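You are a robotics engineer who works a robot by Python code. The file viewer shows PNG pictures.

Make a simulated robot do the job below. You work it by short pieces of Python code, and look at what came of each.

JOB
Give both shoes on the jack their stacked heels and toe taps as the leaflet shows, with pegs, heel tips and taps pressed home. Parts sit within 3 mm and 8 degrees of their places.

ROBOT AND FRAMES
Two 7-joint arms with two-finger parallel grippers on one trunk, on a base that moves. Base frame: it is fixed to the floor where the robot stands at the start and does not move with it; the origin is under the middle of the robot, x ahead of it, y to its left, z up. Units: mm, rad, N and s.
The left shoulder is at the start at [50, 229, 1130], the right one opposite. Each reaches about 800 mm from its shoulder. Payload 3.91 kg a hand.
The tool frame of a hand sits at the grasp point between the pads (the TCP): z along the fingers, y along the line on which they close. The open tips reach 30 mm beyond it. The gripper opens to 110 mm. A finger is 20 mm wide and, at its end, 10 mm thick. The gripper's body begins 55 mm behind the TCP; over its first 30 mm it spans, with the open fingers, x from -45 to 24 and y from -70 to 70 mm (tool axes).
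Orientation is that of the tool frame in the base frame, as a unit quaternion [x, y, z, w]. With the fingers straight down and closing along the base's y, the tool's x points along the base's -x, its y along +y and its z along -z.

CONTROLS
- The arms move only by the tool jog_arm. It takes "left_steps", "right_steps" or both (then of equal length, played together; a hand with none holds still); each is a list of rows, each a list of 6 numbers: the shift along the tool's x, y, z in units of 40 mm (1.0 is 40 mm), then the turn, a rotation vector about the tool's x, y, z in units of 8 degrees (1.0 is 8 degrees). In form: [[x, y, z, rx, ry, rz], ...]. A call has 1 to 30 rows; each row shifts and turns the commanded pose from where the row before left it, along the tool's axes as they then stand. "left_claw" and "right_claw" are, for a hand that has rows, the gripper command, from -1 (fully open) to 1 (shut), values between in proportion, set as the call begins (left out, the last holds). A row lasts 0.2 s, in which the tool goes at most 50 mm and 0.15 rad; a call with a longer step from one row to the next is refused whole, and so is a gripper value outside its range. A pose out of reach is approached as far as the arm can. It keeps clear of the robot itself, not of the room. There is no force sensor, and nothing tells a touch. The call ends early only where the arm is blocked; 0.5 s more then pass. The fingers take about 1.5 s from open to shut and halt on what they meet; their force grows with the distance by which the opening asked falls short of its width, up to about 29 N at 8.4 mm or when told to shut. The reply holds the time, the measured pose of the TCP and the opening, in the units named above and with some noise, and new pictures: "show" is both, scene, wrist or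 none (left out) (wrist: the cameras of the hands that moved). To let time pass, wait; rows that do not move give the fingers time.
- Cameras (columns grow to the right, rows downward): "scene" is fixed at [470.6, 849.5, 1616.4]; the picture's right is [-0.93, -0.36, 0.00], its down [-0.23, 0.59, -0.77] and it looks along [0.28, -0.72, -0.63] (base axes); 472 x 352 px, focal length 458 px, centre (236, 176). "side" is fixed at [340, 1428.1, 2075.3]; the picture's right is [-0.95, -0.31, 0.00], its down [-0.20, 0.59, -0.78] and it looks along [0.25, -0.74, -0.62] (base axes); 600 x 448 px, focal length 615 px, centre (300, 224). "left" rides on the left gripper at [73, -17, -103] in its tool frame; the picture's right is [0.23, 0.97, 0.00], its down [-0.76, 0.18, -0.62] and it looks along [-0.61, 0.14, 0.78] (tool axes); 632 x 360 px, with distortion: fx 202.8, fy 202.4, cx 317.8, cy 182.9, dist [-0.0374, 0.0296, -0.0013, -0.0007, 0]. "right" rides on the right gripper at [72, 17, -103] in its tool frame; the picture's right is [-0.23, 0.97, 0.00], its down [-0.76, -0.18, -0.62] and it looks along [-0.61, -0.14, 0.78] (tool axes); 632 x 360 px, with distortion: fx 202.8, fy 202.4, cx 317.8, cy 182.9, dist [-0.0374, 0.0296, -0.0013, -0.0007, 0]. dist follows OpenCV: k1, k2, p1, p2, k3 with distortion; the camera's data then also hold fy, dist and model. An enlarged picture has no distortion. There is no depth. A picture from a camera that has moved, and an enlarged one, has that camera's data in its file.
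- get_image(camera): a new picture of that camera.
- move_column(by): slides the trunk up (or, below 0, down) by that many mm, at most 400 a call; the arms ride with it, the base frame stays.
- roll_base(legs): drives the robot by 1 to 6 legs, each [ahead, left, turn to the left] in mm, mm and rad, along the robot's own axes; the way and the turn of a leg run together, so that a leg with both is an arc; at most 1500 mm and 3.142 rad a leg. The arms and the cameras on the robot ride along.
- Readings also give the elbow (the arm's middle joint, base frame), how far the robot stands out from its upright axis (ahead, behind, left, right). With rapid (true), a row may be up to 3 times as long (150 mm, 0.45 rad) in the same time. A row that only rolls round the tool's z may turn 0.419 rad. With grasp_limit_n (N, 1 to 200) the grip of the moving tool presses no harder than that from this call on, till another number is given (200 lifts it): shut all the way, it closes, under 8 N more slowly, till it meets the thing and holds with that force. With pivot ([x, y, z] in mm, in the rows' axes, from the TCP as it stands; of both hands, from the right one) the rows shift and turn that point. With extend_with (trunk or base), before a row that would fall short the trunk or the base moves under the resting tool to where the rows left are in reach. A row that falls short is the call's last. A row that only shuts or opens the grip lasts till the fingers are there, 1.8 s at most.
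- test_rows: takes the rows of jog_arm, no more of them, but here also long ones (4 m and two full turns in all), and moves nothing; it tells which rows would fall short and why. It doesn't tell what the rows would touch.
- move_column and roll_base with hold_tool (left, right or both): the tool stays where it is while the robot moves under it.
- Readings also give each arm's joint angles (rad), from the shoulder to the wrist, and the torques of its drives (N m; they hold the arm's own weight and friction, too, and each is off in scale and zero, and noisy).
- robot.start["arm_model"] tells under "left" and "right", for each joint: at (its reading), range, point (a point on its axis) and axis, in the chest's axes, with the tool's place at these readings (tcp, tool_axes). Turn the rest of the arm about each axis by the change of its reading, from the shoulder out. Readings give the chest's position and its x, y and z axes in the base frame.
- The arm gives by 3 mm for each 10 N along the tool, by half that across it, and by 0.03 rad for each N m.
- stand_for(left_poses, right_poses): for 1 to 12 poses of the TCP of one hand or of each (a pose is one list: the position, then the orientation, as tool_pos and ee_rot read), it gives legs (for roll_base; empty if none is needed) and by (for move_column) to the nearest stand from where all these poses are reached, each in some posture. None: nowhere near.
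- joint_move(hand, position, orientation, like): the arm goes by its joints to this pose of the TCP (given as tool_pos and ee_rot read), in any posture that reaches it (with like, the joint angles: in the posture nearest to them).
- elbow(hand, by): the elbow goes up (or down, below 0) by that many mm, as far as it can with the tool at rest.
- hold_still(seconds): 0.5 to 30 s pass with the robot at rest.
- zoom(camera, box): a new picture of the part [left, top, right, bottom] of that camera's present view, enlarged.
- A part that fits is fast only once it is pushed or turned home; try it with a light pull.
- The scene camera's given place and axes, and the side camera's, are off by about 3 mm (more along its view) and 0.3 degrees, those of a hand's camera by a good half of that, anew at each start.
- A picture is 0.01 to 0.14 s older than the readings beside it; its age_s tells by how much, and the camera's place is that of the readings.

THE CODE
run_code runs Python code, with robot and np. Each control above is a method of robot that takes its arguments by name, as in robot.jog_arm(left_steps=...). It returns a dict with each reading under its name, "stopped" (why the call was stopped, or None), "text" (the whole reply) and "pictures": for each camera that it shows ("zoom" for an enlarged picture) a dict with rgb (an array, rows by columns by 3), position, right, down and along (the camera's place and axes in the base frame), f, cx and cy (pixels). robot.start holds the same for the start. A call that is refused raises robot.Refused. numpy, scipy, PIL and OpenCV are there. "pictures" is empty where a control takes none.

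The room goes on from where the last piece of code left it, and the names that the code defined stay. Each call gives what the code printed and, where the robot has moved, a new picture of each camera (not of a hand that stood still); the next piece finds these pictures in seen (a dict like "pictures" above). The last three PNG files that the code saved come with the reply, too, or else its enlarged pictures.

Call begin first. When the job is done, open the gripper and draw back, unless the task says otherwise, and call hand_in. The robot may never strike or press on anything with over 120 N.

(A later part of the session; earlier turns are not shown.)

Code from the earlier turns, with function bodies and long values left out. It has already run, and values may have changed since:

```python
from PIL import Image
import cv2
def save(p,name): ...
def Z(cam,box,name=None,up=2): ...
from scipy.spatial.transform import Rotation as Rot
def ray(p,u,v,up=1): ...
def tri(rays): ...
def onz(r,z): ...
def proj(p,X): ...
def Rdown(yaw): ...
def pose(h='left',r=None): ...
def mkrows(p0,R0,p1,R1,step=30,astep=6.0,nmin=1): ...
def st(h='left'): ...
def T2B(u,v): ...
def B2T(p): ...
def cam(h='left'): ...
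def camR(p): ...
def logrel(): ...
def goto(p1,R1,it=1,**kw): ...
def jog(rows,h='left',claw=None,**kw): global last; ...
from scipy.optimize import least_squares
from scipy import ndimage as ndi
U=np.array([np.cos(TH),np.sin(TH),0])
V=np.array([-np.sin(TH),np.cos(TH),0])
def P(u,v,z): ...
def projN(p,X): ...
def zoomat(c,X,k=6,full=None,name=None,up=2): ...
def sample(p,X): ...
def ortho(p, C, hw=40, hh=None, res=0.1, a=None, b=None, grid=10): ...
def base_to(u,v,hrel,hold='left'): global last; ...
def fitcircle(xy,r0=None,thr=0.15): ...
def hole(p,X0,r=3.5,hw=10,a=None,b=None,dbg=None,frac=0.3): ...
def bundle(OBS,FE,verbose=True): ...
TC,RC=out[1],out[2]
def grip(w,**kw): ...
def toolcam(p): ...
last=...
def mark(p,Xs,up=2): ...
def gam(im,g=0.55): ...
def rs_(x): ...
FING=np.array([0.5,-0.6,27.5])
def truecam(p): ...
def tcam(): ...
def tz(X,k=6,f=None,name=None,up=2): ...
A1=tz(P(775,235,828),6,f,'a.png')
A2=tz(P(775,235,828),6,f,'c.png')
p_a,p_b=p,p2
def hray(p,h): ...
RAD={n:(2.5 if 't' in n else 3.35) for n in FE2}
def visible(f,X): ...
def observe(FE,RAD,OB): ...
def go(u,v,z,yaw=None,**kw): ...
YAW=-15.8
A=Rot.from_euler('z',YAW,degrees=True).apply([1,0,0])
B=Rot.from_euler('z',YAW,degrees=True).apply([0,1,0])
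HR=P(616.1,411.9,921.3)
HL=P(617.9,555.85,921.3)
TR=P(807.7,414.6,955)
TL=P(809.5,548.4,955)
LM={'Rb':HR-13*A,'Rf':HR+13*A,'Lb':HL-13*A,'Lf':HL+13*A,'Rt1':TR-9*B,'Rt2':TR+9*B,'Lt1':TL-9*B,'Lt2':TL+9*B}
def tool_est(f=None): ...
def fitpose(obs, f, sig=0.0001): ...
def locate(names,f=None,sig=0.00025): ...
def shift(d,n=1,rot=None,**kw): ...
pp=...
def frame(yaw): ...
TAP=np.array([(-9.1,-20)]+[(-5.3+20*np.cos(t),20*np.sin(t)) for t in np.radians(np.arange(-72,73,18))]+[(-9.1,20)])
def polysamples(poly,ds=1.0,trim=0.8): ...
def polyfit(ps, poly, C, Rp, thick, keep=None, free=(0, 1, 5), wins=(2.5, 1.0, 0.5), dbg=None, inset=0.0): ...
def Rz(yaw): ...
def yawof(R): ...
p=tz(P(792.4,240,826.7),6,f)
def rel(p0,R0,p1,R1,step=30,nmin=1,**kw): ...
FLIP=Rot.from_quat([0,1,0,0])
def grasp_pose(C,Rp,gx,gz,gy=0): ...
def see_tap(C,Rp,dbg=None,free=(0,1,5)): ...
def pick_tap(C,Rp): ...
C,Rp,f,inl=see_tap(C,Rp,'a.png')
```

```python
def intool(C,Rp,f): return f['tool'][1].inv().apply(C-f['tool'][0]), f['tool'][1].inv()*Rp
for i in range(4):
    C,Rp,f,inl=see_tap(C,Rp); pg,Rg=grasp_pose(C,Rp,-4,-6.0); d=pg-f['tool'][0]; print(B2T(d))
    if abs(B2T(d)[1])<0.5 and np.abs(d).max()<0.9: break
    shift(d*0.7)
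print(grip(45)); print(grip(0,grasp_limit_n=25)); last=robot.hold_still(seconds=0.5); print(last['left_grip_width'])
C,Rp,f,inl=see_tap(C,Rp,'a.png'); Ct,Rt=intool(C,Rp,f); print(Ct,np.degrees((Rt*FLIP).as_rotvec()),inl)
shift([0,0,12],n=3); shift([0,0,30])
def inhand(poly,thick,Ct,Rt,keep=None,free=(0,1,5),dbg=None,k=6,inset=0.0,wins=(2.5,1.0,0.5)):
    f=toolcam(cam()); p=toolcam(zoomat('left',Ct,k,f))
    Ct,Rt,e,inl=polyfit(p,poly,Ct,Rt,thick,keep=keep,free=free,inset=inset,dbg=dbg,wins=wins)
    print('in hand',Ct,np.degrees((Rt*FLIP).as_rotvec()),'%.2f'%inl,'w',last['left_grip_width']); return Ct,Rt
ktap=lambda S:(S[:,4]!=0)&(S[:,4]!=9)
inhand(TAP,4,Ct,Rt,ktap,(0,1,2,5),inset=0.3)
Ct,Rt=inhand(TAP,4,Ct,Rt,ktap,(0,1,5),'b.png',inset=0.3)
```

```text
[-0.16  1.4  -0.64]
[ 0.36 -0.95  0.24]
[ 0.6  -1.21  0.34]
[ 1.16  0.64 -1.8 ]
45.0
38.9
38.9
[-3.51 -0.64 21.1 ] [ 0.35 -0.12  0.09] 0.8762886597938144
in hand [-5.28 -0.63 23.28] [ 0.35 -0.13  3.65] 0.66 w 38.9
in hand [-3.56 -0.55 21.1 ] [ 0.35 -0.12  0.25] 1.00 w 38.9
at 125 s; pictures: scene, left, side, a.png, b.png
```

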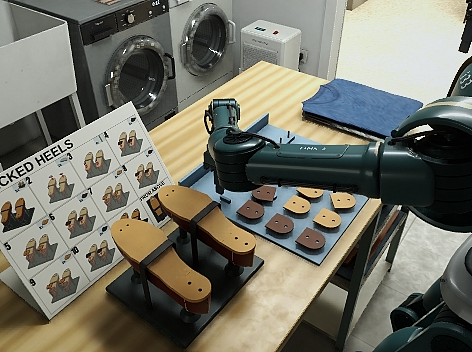

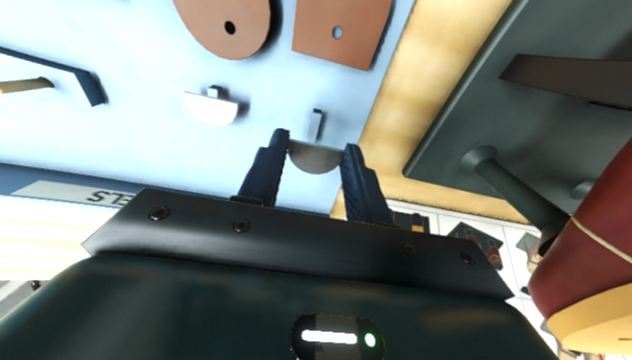

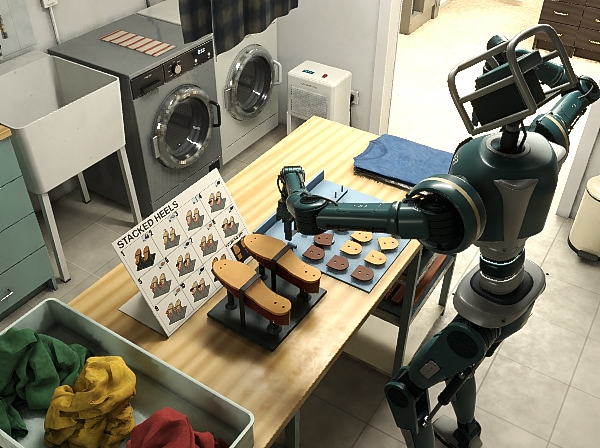

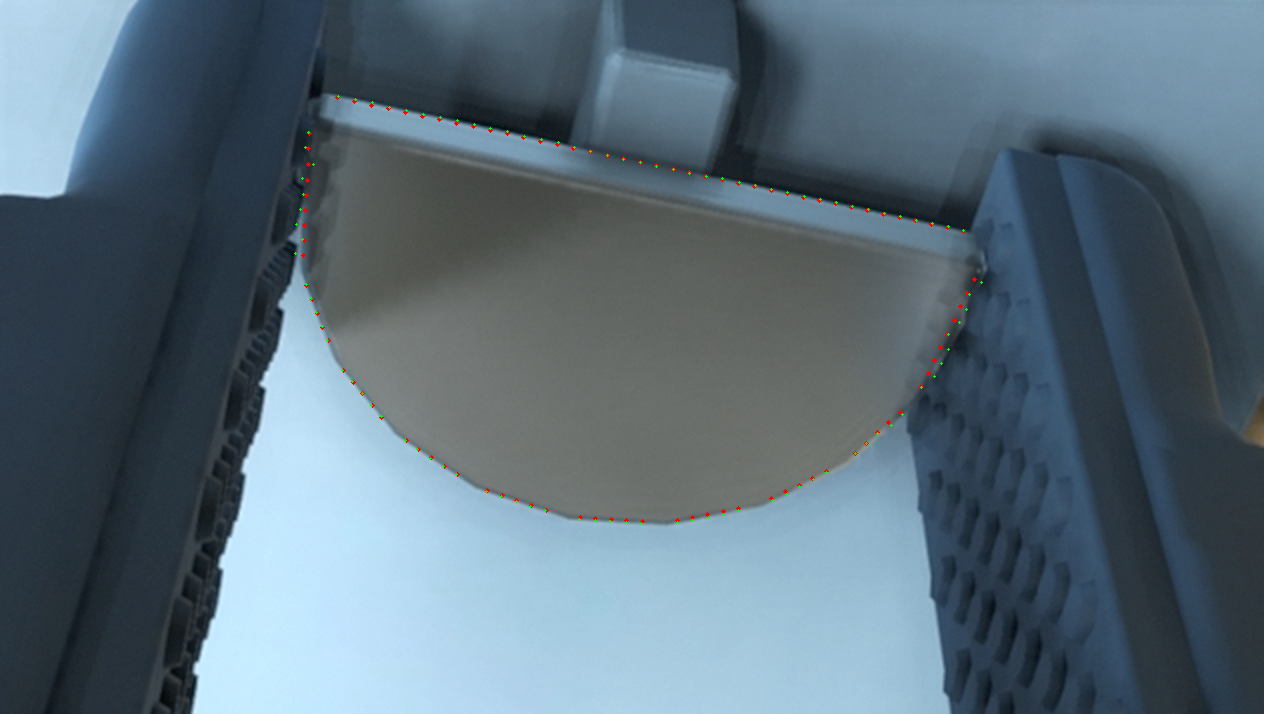

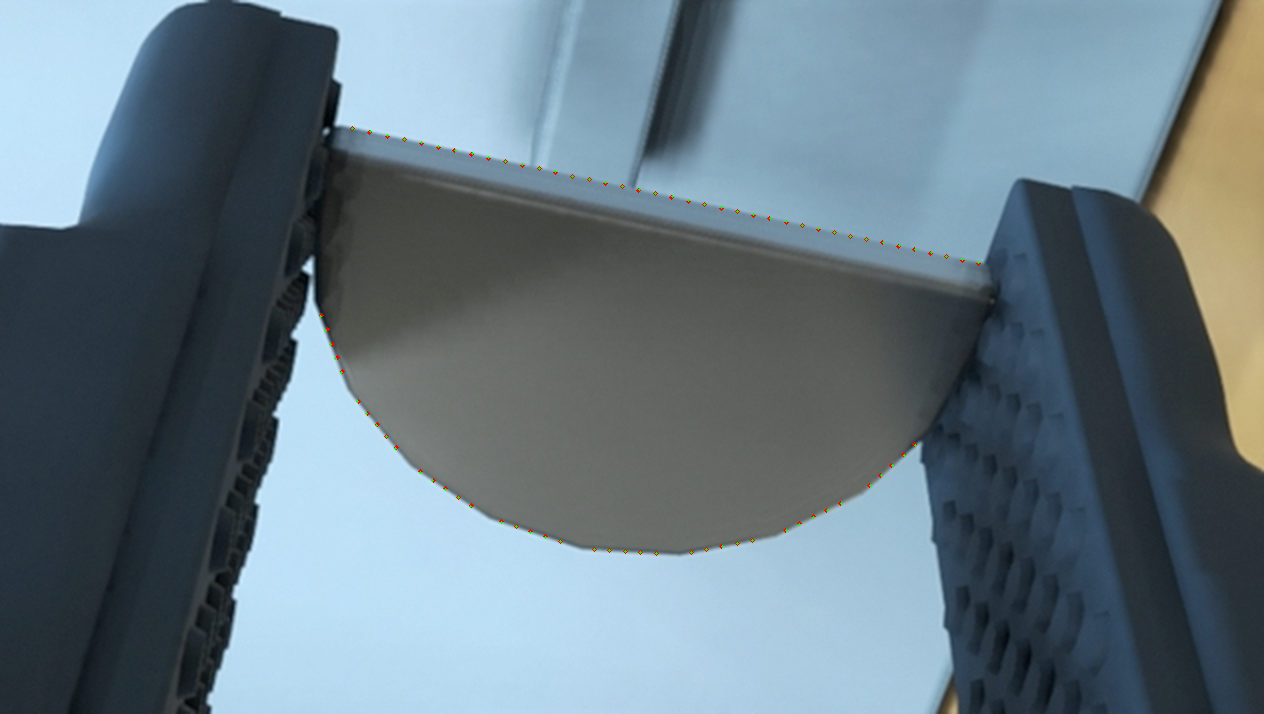

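```python
print(inhand(TAP,4,Ct,Rt,ktap,(0,1,2,5),inset=0.3,wins=(0.5,0.4))[0])
def place_pose(Ct,Rt,C,Rp):
    R=Rp*Rt.inv(); return C-R.apply(Ct),R
def see_pair(names,r,z_prior=True,f=None):
    f=f or tcam(); mid=(LM[names[0]]+LM[names[1]])/2
    p=tz(mid,6,f); hs=[hole(p,LM[n],r,hw=6) for n in names]
    if any(h is None or h['inl']<0.6 for h in hs): return None
    return fitpose([(LM[n],h['n']) for n,h in zip(names,hs)],f,0.0002),p
go(788,240,1030); go(800,415,1030)
pg,Rg=place_pose(Ct,Rt,TR+[0,0,4+30],Rz(YAW)); print(B2T(pg))
rel(*pose(),pg,Rg); st()
(p_,R_,x,e),pic=see_pair(['Rt1','Rt2'],2.4); print(B2T(p_-pg),x,e); save(mark(pic,[LM['Rt1'],LM['Rt2']]),'a.png')
Z('left',[230,70,410,190],'b.png')
```

```text
in hand [-3.32 -0.6  20.7 ] [ 0.35 -0.12  0.27] 1.00 w 38.9
[-3.32 -0.6  20.7 ]
[ 804.19  415.06 1010.11]
left [ 885.4  193.2 1009.8] [0.134, 0.991, 0.0, 0.0] w 38.9 q [1.532, 0.869, -1.602, 1.297, 1.562, -1.506, 0.602] elb [678.5, 409.6, 1220.4] chest [244.7, 110.4, 1228.0]
Traceback (most recent call last):
  File "code32", line 13, in <module>
    (p_,R_,x,e),pic=see_pair(['Rt1','Rt2'],2.4); print(B2T(p_-pg),x,e); save(mark(pic,[LM['Rt1'],LM['Rt2']]),'a.png')
    ^^^^^^^^^^^^^^^
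TypeError: cannot unpack non-iterable NoneType object
at 130 s; pictures: scene, left, side, 435_zoom.png, 440_zoom.png
```

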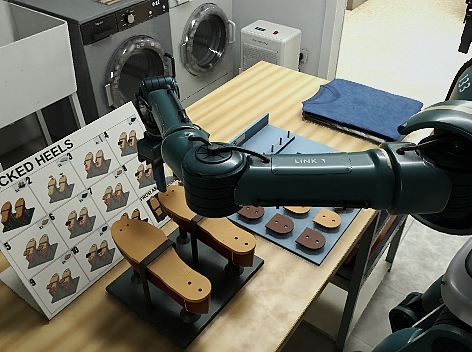

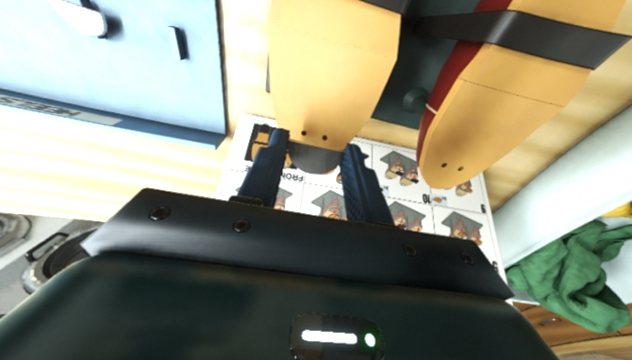

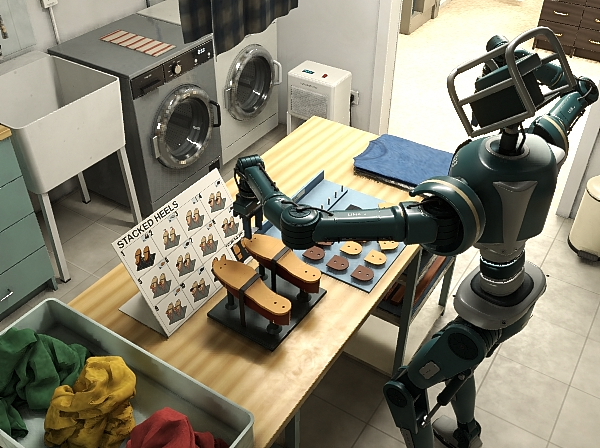

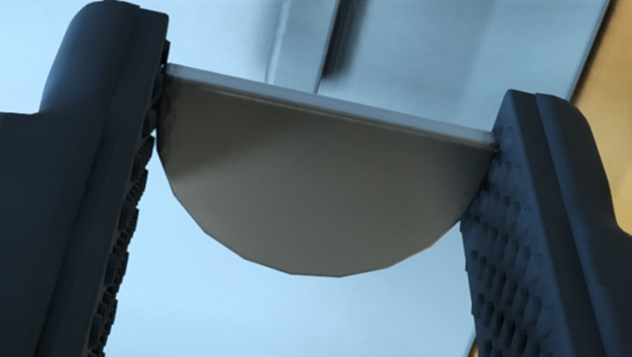

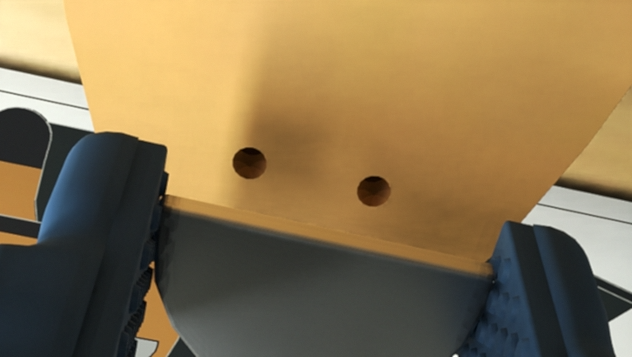

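```python
def hole(p,X0,r=3.5,hw=10,a=None,b=None,frac=None,fixr=False,sr=None):
    a=U if a is None else a; b=V if b is None else b; X0=np.array(X0,float)
    sr=sr or max(hw-r-0.5,2); res=0.15; hw=sr+r+1.2; g=np.arange(-hw,hw+1e-6,res)
    im=np.sqrt(np.clip(sample(p,X0+g[:,None,None]*a+g[None,:,None]*b),0,None))
    im=cv2.GaussianBlur(im,(0,0),1.0)
    gu=np.gradient(im,axis=0); gv=np.gradient(im,axis=1)
    cs=np.arange(-sr,sr+1e-6,res); an=np.linspace(0,2*np.pi,40,endpoint=False); sc=np.zeros((len(cs),len(cs)))
    for t in an:
        G=np.minimum(np.linalg.norm(gu*np.cos(t)+gv*np.sin(t),axis=-1),0.5)-np.minimum(np.linalg.norm(-gu*np.sin(t)+gv*np.cos(t),axis=-1),0.5)*0.7
        ii=np.round((cs+r*np.cos(t)+hw)/res).astype(int); jj=np.round((cs+r*np.sin(t)+hw)/res).astype(int)
        sc+=G[np.ix_(ii,jj)]
    i,j=np.unravel_index(np.argmax(sc),sc.shape); c=np.array([cs[i],cs[j]]); rr=r
    for it,win in enumerate([0.6,0.4]):
        an=np.linspace(0,2*np.pi,60,endpoint=False); t=np.arange(rr-win-0.2,rr+win+0.2,0.04)
        XY=c+t[None,:,None]*np.stack([np.cos(an),np.sin(an)],-1)[:,None]
        pr=sample(p,X0+XY[...,:1]*a+XY[...,1:]*b)
        gr=np.linalg.norm(ndi.gaussian_filter1d(pr,2.5,axis=1,order=1),axis=-1)
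        k=np.argmax(gr[:,4:-4],1)+4
        xy=XY[np.arange(len(an)),k]
        q,inl=fitcircle(xy,r if fixr else None); c=q[:2]; rr=q[2]
        if not(0.7*r<rr<1.3*r): return None
    X=X0+c[0]*a+c[1]*b
    d=camR(p).inv().apply(X-p['position'])
    return dict(X=X,r=rr,inl=inl,n=d[:2]/d[2],score=sc.max()/40)
def setpose(p,pt,Rt_):
    q=dict(p); M=(Rt_*RC).as_matrix(); q['position']=pt+Rt_.apply(TC); q['right'],q['down'],q['along']=M[:,0],M[:,1],M[:,2]; q['tool']=(pt,Rt_); return q
(p_,R_,x,e),pic=see_pair(['Rt1','Rt2'],2.4); print(B2T(p_-pg),x,e)
print([hole(pic,LM[n],2.4,6) for n in ['Rt1','Rt2']])
f=tcam(); big=setpose(tz(TR-25*A,2.6,f),p_,R_)
save(ortho(big,TR-25*A,65,res=0.13,a=A,b=B),'a.png')
```

```text
[ 1.19  1.15 -0.55] [ 0.51  0.42 -0.52  0.   -0.   -0.  ] 0.148128732979995
[{'X': array([884.71, 182.22, 955.  ]), 'r': np.float64(2.3740890039529208), 'inl': np.float64(1.0), 'n': array([-0.07, -0.25]), 'score': np.float64(0.3771448671164722)}, {'X': array([889.58, 199.68, 955.  ]), 'r': np.float64(2.3729087156710293), 'inl': np.float64(1.0), 'n': array([ 0.03, -0.22]), 'score': np.float64(0.3992108017211825)}]
at 130 s; pictures: a.png
```

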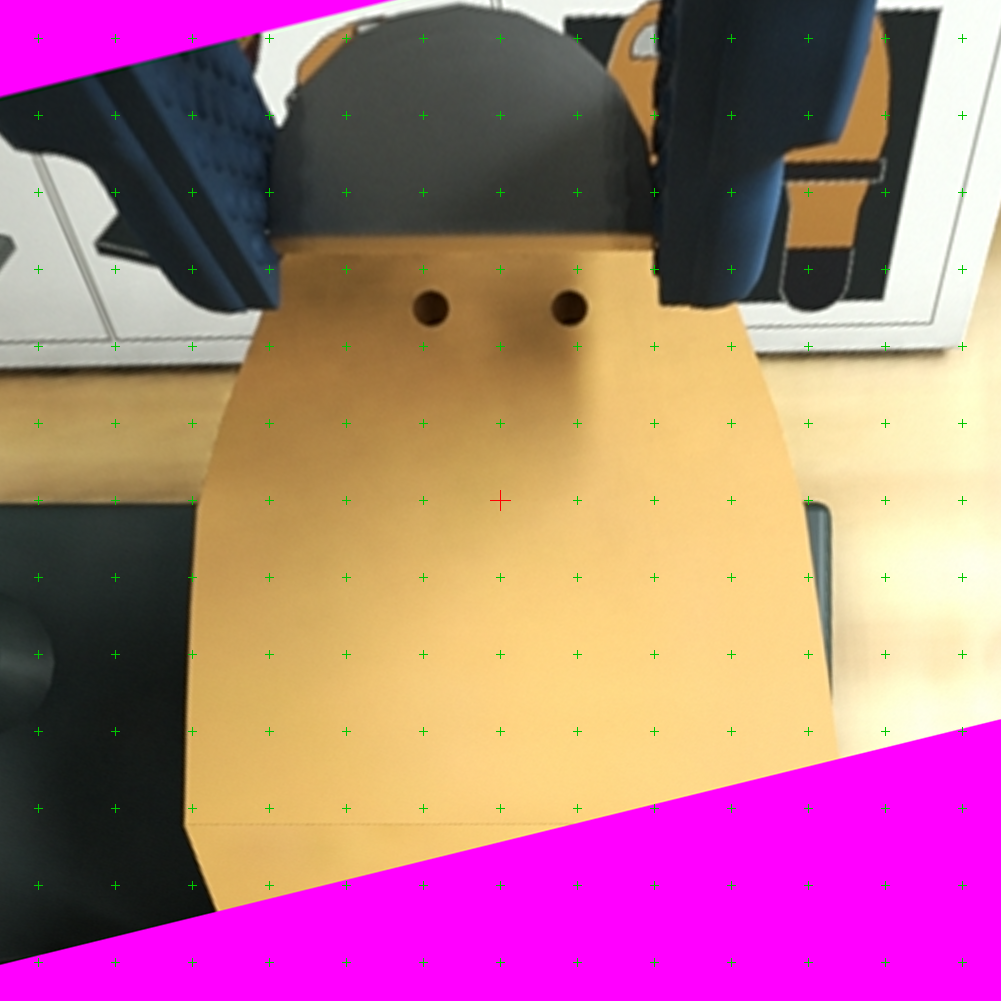

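```python
def zrows(dz,n=1): return [[0,0,-dz/40/n,0,0,0]]*n
def meas():
    (p_,R_,x,e),pic=see_pair(['Rt1','Rt2'],2.4); return p_+R_.apply(Ct)-TR,R_,x
for i in range(5):
    jog(zrows(6)); d,R_,x=meas(); print('up  ',B2T(d),np.degrees((R_*Rg.inv()).as_rotvec()),B2T(x[:3]),last['chest position'][2])
    jog(zrows(-6,3)); d,R_,x=meas(); print('down',B2T(d),np.degrees((R_*Rg.inv()).as_rotvec()),B2T(x[:3]),last['chest position'][2])
    last=robot.hold_still(seconds=1); d,R_,x=meas(); print('wait',B2T(d),np.degrees((R_*Rg.inv()).as_rotvec()),B2T(x[:3]),last['chest position'][2])
```

```text
up   [ 0.28  1.03 39.85] [-0.37 -0.07  0.27] [0.07 0.66 0.29] 1228.2
down [ 1.01 -0.25 33.31] [-0.28  0.02  0.19] [-0.14  0.47  0.11] 1228.2
wait [ 1.04 -0.12 33.42] [-0.29  0.01  0.19] [-0.21  0.52 -0.13] 1228.2
up   [ 1.47 -0.84 39.62] [-0.36 -0.14  0.22] [-0.44  0.96 -0.52] 1228.2
down [ 1.56 -0.77 33.59] [-0.32 -0.03  0.21] [-0.16  1.12  0.07] 1228.2
wait [ 1.54 -0.82 33.49] [-0.34 -0.03  0.21] [-0.17  1.2  -0.14] 1228.2
up   [ 0.91 -1.22 38.66] [-0.26 -0.1   0.21] [-0.24  1.15 -0.07] 1228.2
down [-0.19 -0.56 33.1 ] [-0.31 -0.07  0.18] [-0.41  0.16  0.42] 1228.2
wait [-0.13 -0.27 33.01] [-0.31 -0.06  0.2 ] [-0.27  0.37  0.39] 1228.2
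up   [-0.25 -0.47 38.33] [-0.35 -0.15  0.2 ] [0.46 1.25 0.15] 1228.2
down [ 0.12 -0.69 32.47] [-0.29 -0.07  0.24] [0.33 0.26 0.13] 1228.2
wait [-0.09 -0.42 33.36] [-0.32 -0.04  0.15] [-0.09  1.14 -0.59] 1228.2
up   [ 0.07 -0.54 38.88] [-0.37 -0.14  0.18] [-0.18  0.47  0.53] 1228.2
down [ 0.2  -0.41 33.04] [-0.27 -0.    0.19] [0.08 1.14 0.18] 1228.2
wait [ 0.12 -0.58 33.05] [-0.28  0.01  0.18] [0.07 1.13 0.14] 1228.2
at 143 s; pictures: scene, side, 484_zoom.png, 487_zoom.png, 490_zoom.png
```

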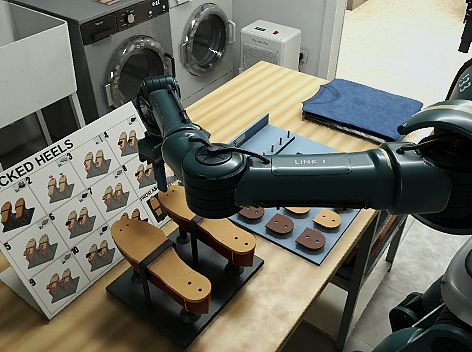

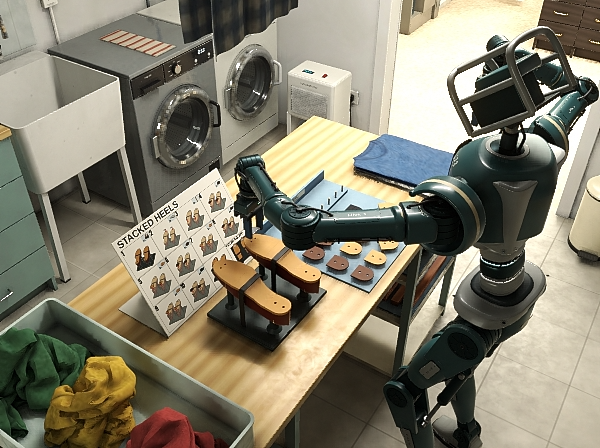

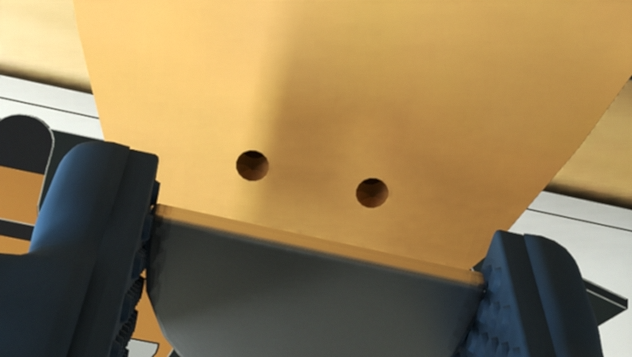

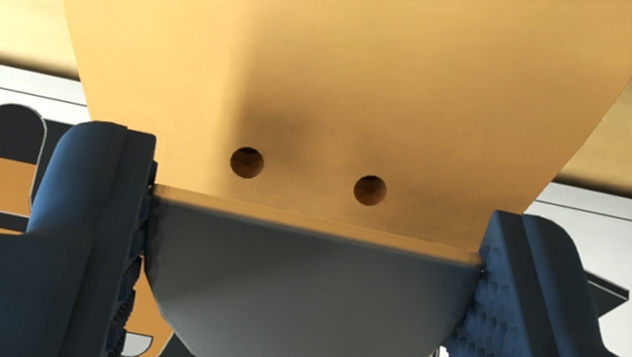

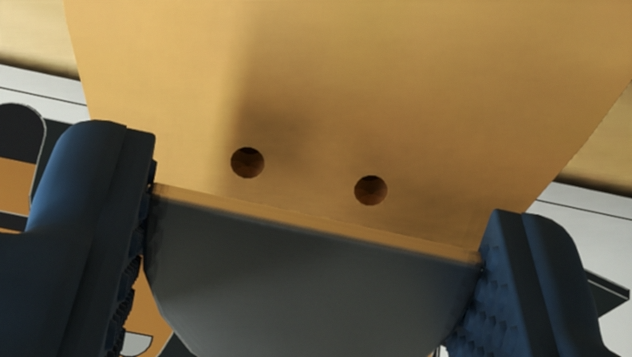

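```python
def occl(f,X,w,boxes=(),marg=0.0):
    # True where the sight line to world points X is blocked by fingers, body or boxes (tool frame)
    pt,Rt_=f['tool']; Y=Rt_.inv().apply(np.atleast_2d(X)-pt); D=Y-TC; out=np.zeros(len(Y),bool)
    bx=[((-12,w/2-2.5,5),(13,w/2+12,30.5)),((-12,-w/2-13,5),(13,-w/2+1.5,30.5)),((-13,w/2-2.5,-60),(14,w/2+17,10)),((-13,-w/2-18,-60),(14,-w/2+1.5,10)),((-60,-75,-60),(27,75,-53))]+list(boxes)
    for lo,hi in bx:
        t1=(np.array(lo)-marg-TC)/D; t2=(np.array(hi)+marg-TC)/D
        a=np.minimum(t1,t2).max(1); b=np.maximum(t1,t2).min(1); out|=(a<b)&(a<1)&(b>0)
    return out
def edge_search(p,X,N,win):
    t=np.arange(-win-0.3,win+0.3,0.04); Q=X[:,None]+t[None,:,None]*N[:,None]
    uv=projN(p,Q); ok=((uv[...,0]>2)&(uv[...,0]<p['rgb'].shape[1]-2)&(uv[...,1]>2)&(uv[...,1]<p['rgb'].shape[0]-2)).all(1)
    pr=sample(p,Q); g=np.linalg.norm(ndi.gaussian_filter1d(pr,3,axis=1,order=1),axis=-1)
    k=np.argmax(g[:,7:-7],1)+7; i=np.arange(len(X)); ok&=(g[i,k]>1.2)&(k>7)&(k<len(t)-8)
    return Q[i,k],ok
def polyline(pts,O,ds=1.5,trim=1.0):
    S=polysamples(np.array(pts,float),ds,trim); S=S[S[:,4]<len(pts)-1]
    return O+S[:,:1]*A+S[:,1:2]*B, S[:,2:3]*A+S[:,3:4]*B
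def register_edges(pics,X,N,w,boxes=(),win=1.2):
    E=[];Nn=[]
    for p in pics:
        Q,ok=edge_search(p,X,N,win); 
        if w is not None: ok&=~occl(p,X,w,boxes,1.5)
        ok&=np.einsum('ij,ij->i',N,p['position']-X)<0
        E.append(Q[ok]);Nn.append(N[ok])
    return np.vstack(E),np.vstack(Nn)
def locate_edges(EL,centres,boxes=(),k=4,dbg=None,holes=()):
    f=tcam(); p0,R0=tool_est(f); w=last['left_grip_width']; pics=[tz(c,k,f) for c in centres]; X,N=EL; x=np.zeros(6)
    for win in (2.0,0.7):
        R=Rot.from_rotvec(x[3:])*R0; data=[]
        for p in pics:
            q=setpose(p,p0+x[:3],R); Q,ok=edge_search(q,X,N,win); ok&=~occl(q,X,w,boxes,1.5)
            data.append((q,ok,(R*RC).inv().apply(Q[ok]-q['position']),Q[ok]))
        def res(x):
            R=Rot.from_rotvec(x[3:])*R0; c=p0+x[:3]+R.apply(TC); e=[]
            for q,ok,d,Q in data:
                d=(R*RC).apply(d); Y=c+d*((X[ok,2]-c[2])/d[:,2])[:,None]; e.append(((Y-X[ok])*N[ok]).sum(1))
            e=np.concatenate(e); s=0.12 if win<1 else 0.3
            return np.r_[np.sign(e)*np.sqrt(np.log1p((e/s)**2))*0.6,x[:3]/0.6,x[3:]/0.0007]
        s=least_squares(res,x,x_scale=[1,1,1,.003,.003,.003]); x=s.x
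    sd=np.sqrt(np.diag(np.linalg.inv(s.jac.T@s.jac)))[:3]
    if dbg:
        ims=[]
        for q,ok,d,Q in data:
            im=np.array(Image.fromarray(q['rgb']).resize((1264,714),Image.LANCZOS))
            for Y in Q: cv2.circle(im,tuple(int(round(a)) for a in projN(q,Y)*2-0.5),2,(255,0,0),-1)
            ims.append(im)
        save(np.vstack(ims),dbg)
    return p0+x[:3],Rot.from_rotvec(x[3:])*R0,x,sd,int(sum(d[1].sum() for d in data))
SOLE_R=[(-51,-43.2),(-25,-39.4),(-12,-35.8),(5.9,-28.8),(13.3,-24.1),(19.5,-18.6),(24.1,-12.1),(27.7,-4.1),(27.8,3.9),(24.1,12.1),(19.5,18.6),(13.3,24.1),(5.9,28.8),(-13.3,36.1),(-25.6,39.4),(-51,40.7),(-66,41)]
def reg_old(p,O,guess):
    hs=[hole(p,onz(hray(p,{'X':g}),955),2.4,6) for g in guess]
    f=dict(p); 
    obs=[(O+s*9*B,h['n']) for s,h in zip((-1,1),hs)]
    p0,R0=p['tool']
    def res(x):
        R=Rot.from_rotvec([0,0,x[3]])*R0; c=p0+x[:3]+R.apply(TC); e=[]
        for X,n in obs: v=(R*RC).inv().apply(X-c); e+=list((v[:2]/v[2]-n)/0.0002)
        return np.r_[e,x[0]/3,x[1]/3,x[2]/0.6,x[3]/0.01]
    x=least_squares(res,np.zeros(4)).x; print(x); return setpose(p,p0+x[:3],Rot.from_rotvec([0,0,x[3]])*R0)
paR=reg_old(p_a,TR,[P(821.7,408.3,921.3),P(822.2,431.1,921.3)]); pbL=reg_old(p_b,TL,[P(826.2,542.8,921.3),P(826.5,565.7,921.3)])
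TAPBOX=[((-20,-21,20),(6.5,21,26))]
(p_,R_,x,e),pic=see_pair(['Rt1','Rt2'],2.4); f=tcam()
pics=[setpose(tz(TR-25*A+s*25*B,4,f),p_,R_) for s in(-1,1)]
X,N=polyline(SOLE_R,TR)
E1=register_edges(pics,X,N,38.9,TAPBOX); E2=register_edges([paR],X[(X-TR)@A>10],N[(X-TR)@A>10],None)
ELR=(np.vstack([E1[0],E2[0]]),np.vstack([E1[1],E2[1]])); print(len(E1[0]),len(E2[0]))
def toe_err(EL,O,dbg=None):
    p2,R2,x,sd,n=locate_edges(EL,[O-12*A-22*B,O-12*A+22*B],TAPBOX,3.6,dbg); d=p2+R2.apply(Ct)-O
    print('tap top rel',np.array([d@A,d@B,d[2]]),'sd',sd,n,'rot',np.degrees((R2*Rt*Rz(YAW).inv()).as_rotvec())); return d,R2
print(B2T(meas()[0])); toe_err(ELR,TR)
d,R_,x=meas(); shift([-d[0],-d[1],-17],n=3); d,R2=toe_err(ELR,TR,'a.png')
```

```text
[ 2.2   2.83 -0.06  0.01]
[ 0.65  1.89 -0.83 -0.  ]
68 35
[ 0.12 -0.58 33.05]
tap top rel [ 0.09 -0.59 33.05] sd [0.21 0.07 0.16] 105 rot [-0.28  0.01  0.18]
tap top rel [ 0.02 -0.4  16.71] sd [0.29 0.07 0.18] 76 rot [-0.31 -0.05  0.18]
at 144 s; pictures: scene, left, side, a.png
```

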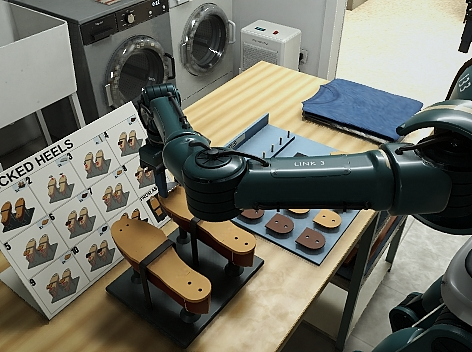

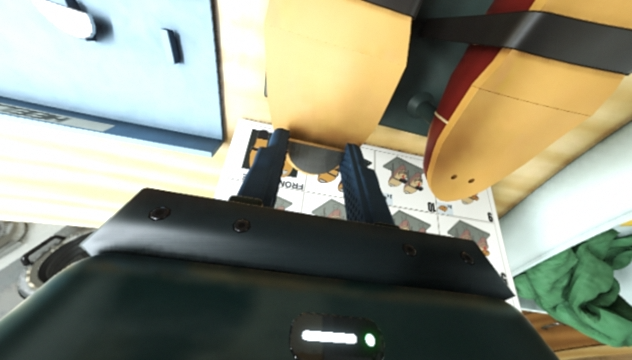

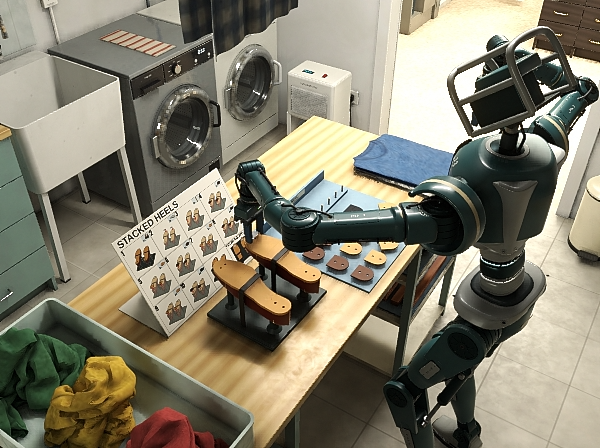

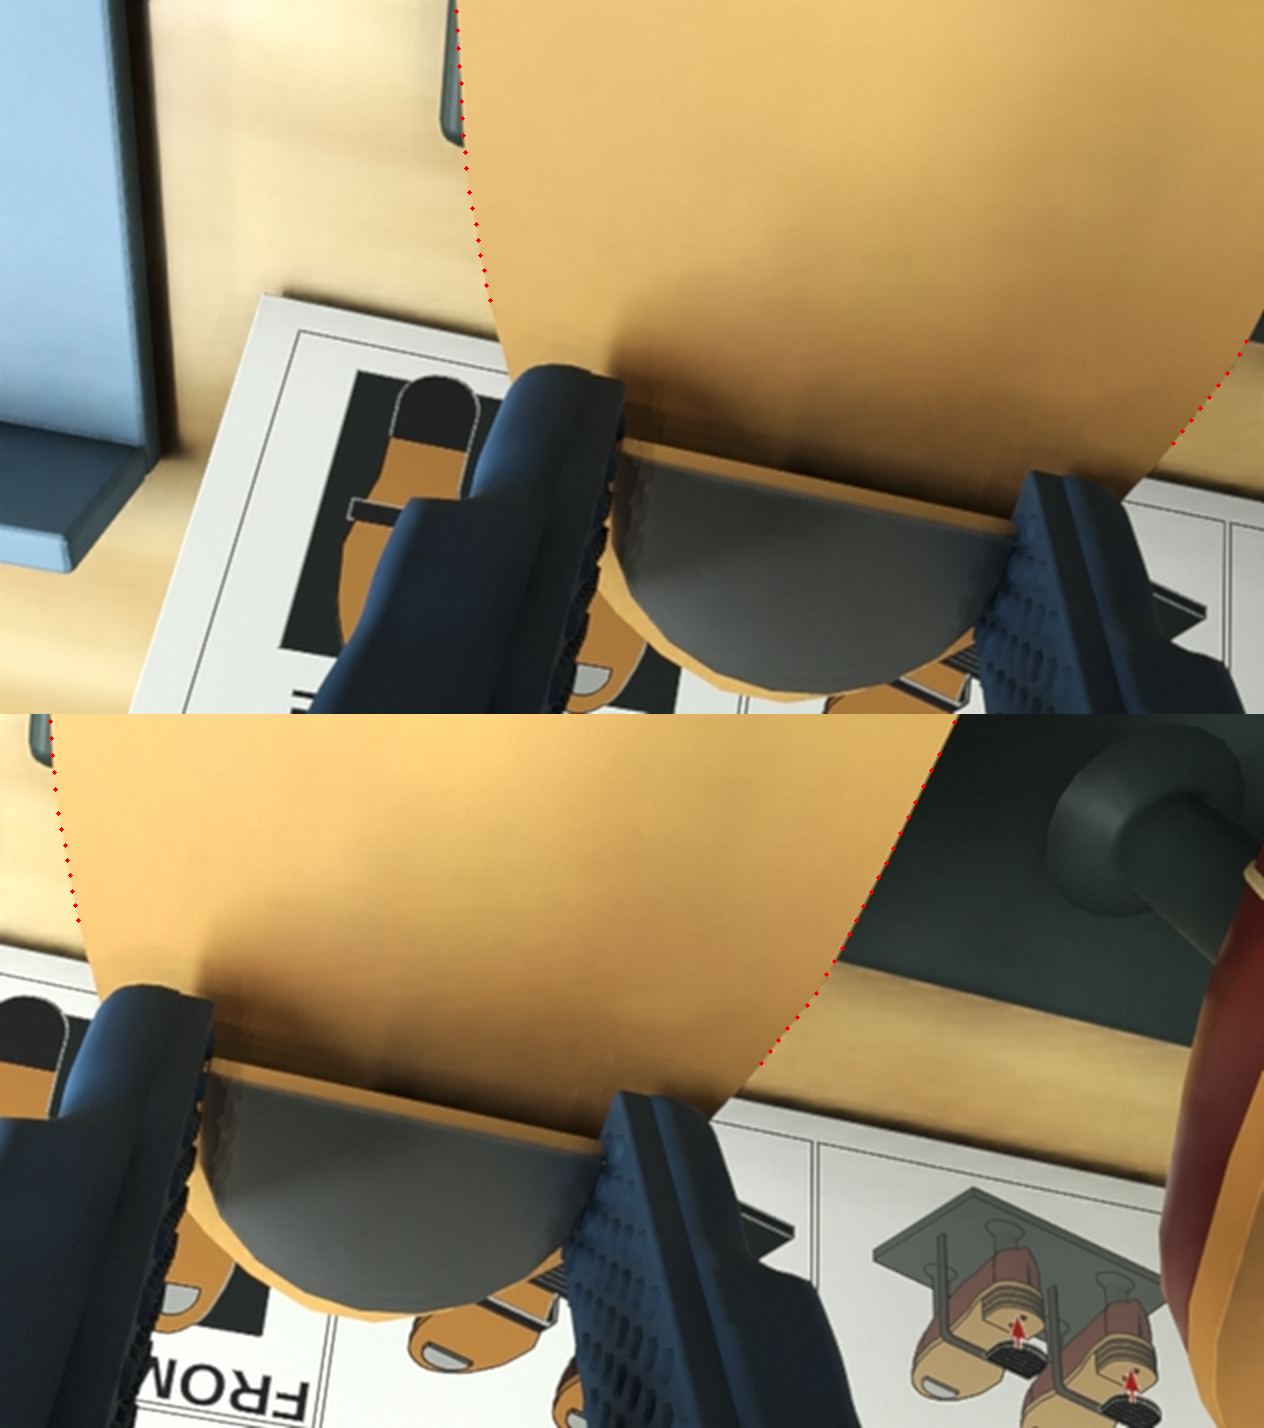

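```python
Ct=np.array([-3.45,-0.57,20.9])
def tq(): return np.array(last['left_joint torques'])
d,R2=toe_err(ELR,TR)
for i in range(4):
    shift([-0.7*d[0],-0.7*d[1],(11.3-d[2]) if d[2]>12 else 0],n=2); d,R2=toe_err(ELR,TR)
    if np.hypot(d[0],d[1])<0.45: break
print(tq())
for dz in [-2.5,-1.5,-1.5]:
    shift([0,0,dz],n=2); d,R2=toe_err(ELR,TR,'a.png'); print(tq())
    inhand(TAP,4,Ct,Rt,ktap,(0,1,5),inset=0.3,wins=(0.7,0.4))
```

```text
tap top rel [-0.08 -0.42 16.91] sd [0.29 0.07 0.18] 76 rot [-0.31 -0.05  0.18]
tap top rel [-0.57 -0.49 11.89] sd [0.3  0.07 0.19] 73 rot [-0.3  -0.03  0.21]
tap top rel [ 0.41  0.29 11.3 ] sd [0.3  0.07 0.18] 74 rot [-0.26 -0.05  0.3 ]
tap top rel [ 0.42  0.21 11.19] sd [0.3  0.07 0.18] 73 rot [-0.25 -0.05  0.31]
tap top rel [-0.01 -0.38 11.24] sd [0.3  0.07 0.18] 73 rot [-0.33 -0.12  0.27]
[12.88  0.85  6.99  0.21 -0.11 -0.04  0.06]
tap top rel [ 0.55 -0.12  9.38] sd [0.18 0.06 0.15] 80 rot [-0.25 -0.04  0.08]
[12.9   0.91  6.93  0.25 -0.11 -0.01  0.07]
in hand [-3.33 -0.61 20.9 ] [ 0.35 -0.12  0.25] 1.00 w 38.9
tap top rel [0.12 0.14 7.26] sd [0.16 0.05 0.14] 81 rot [-0.33 -0.07  0.23]
[12.81 -0.05  6.92 -0.08 -0.09 -0.02  0.02]
in hand [-3.34 -0.56 20.9 ] [ 0.35 -0.12  0.27] 0.99 w 38.9
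tap top rel [0.05 0.11 6.63] sd [0.16 0.05 0.15] 83 rot [-0.36 -0.16  0.21]
[11.72 -0.03  6.59 -0.11 -0.06  0.09  0.01]
in hand [-3.34 -0.55 20.9 ] [ 0.35 -0.12  0.26] 0.99 w 38.9
at 149 s; pictures: scene, left, side, a.png
```

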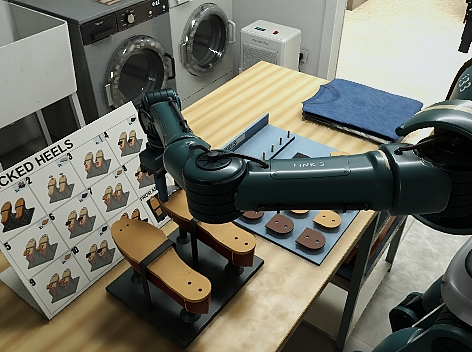

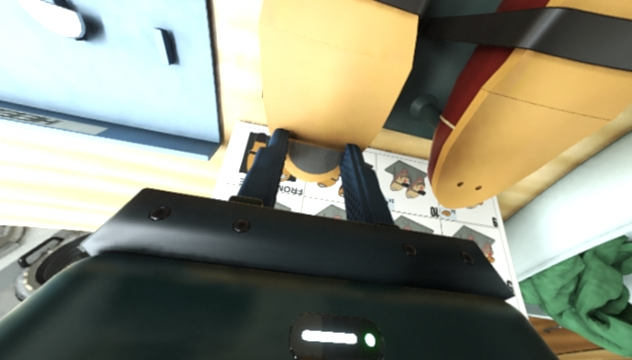

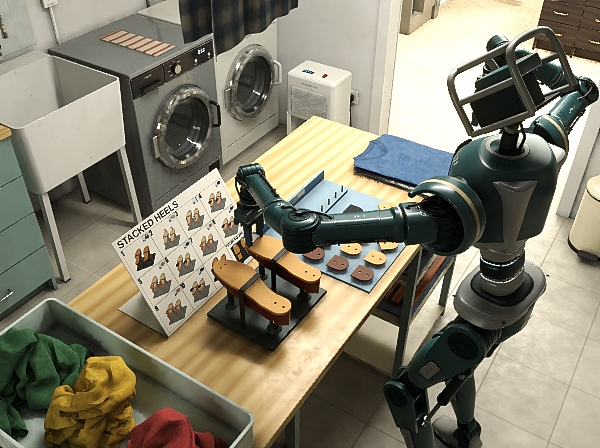

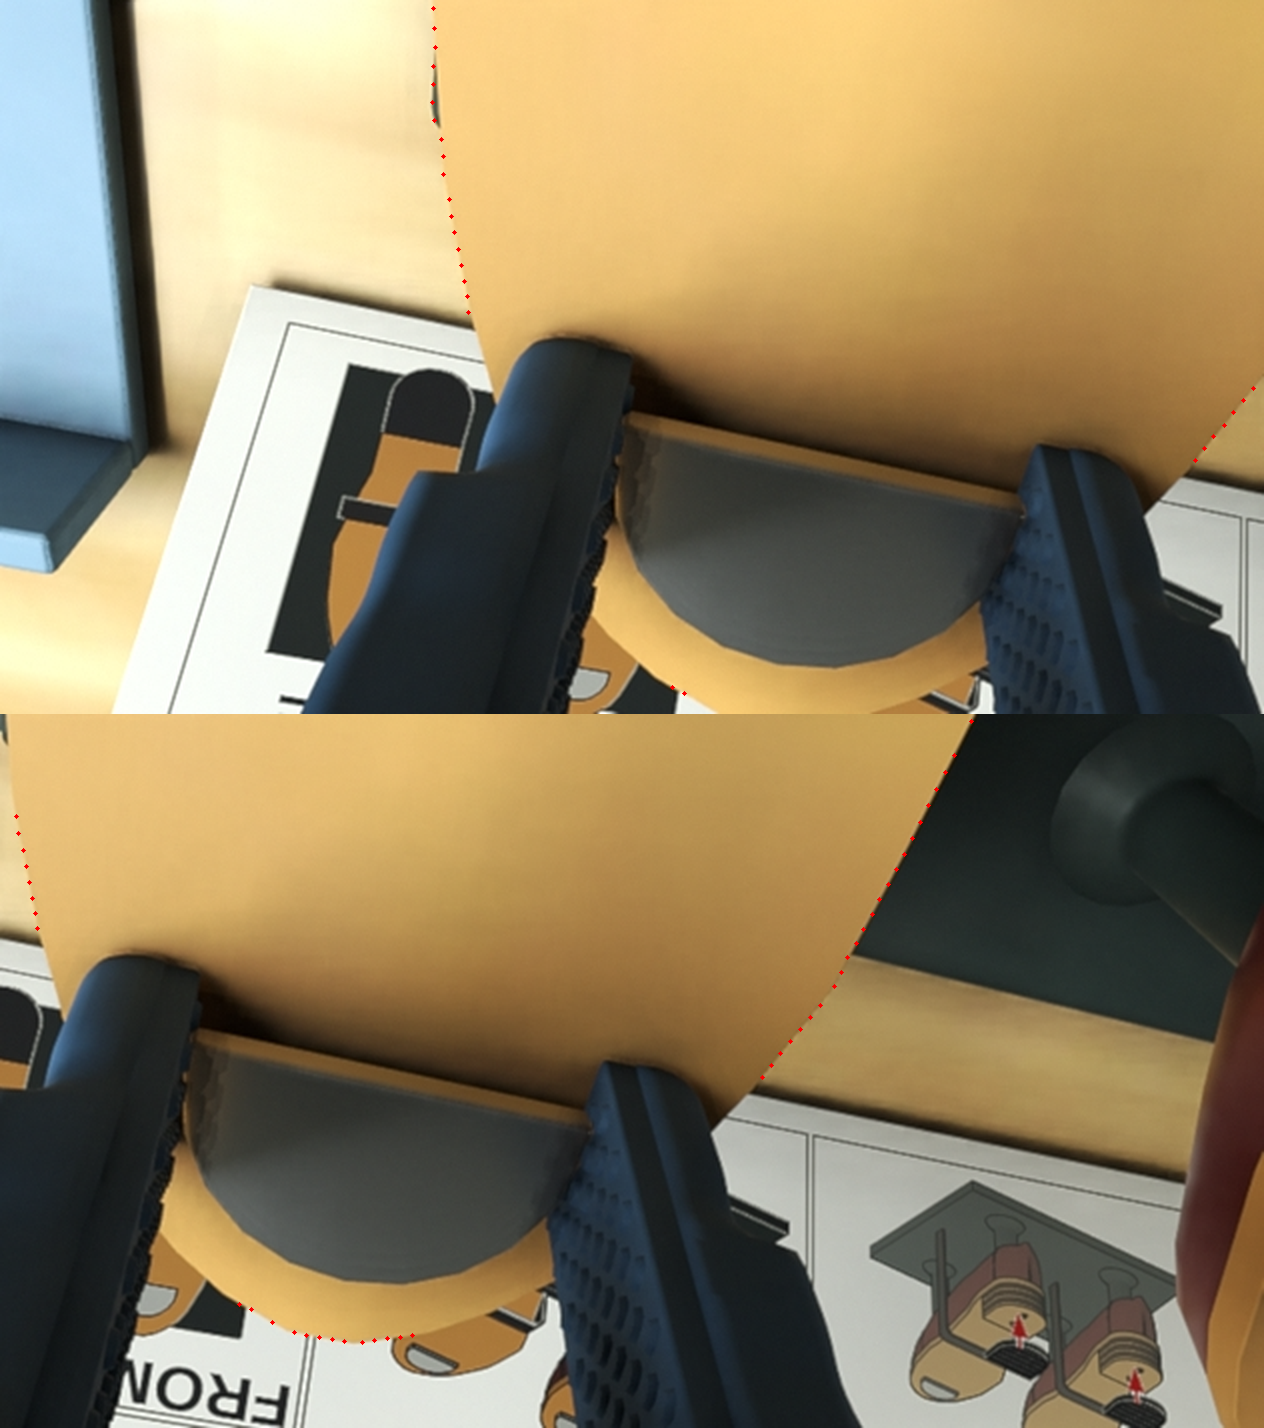

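```python
shift([0,0,0.8]); print(grip(50)); shift([0,0,16],n=3)
def tap_state(EL,O,z0=6,dbg='a.png'):
    p2,R2,x,sd,n=locate_edges(EL,[O-12*A-22*B,O-12*A+22*B],[],3.6)
    p=setpose(tz(O+[0,0,5],6),p2,R2)
    C,Rp,e,inl=polyfit(p,TAP,O+[0,0,z0],Rz(YAW),4,free=(1,2,5),inset=0.3,wins=(1.5,0.6,0.4))
    C2,Rp,e,inl=polyfit(p,TAP,C,Rp,4,free=(0,1,2,5),inset=0.3,wins=(0.5,0.4),dbg=dbg)
    for c in (C,C2): d=c-O; print('tap',np.array([d@A,d@B,d[2]]),'yaw %.2f'%(yawof(Rp)-YAW),'%.2f'%inl,n)
tap_state(ELR,TR)
zoomat('side',TR,6,name='b.png')
```

```text
50.0
tap [ 0.   -0.11  5.53] yaw -0.09 0.91 129
tap [0.56 0.   4.34] yaw -0.09 0.91 129
at 150 s; pictures: scene, left, side, a.png, b.png
```

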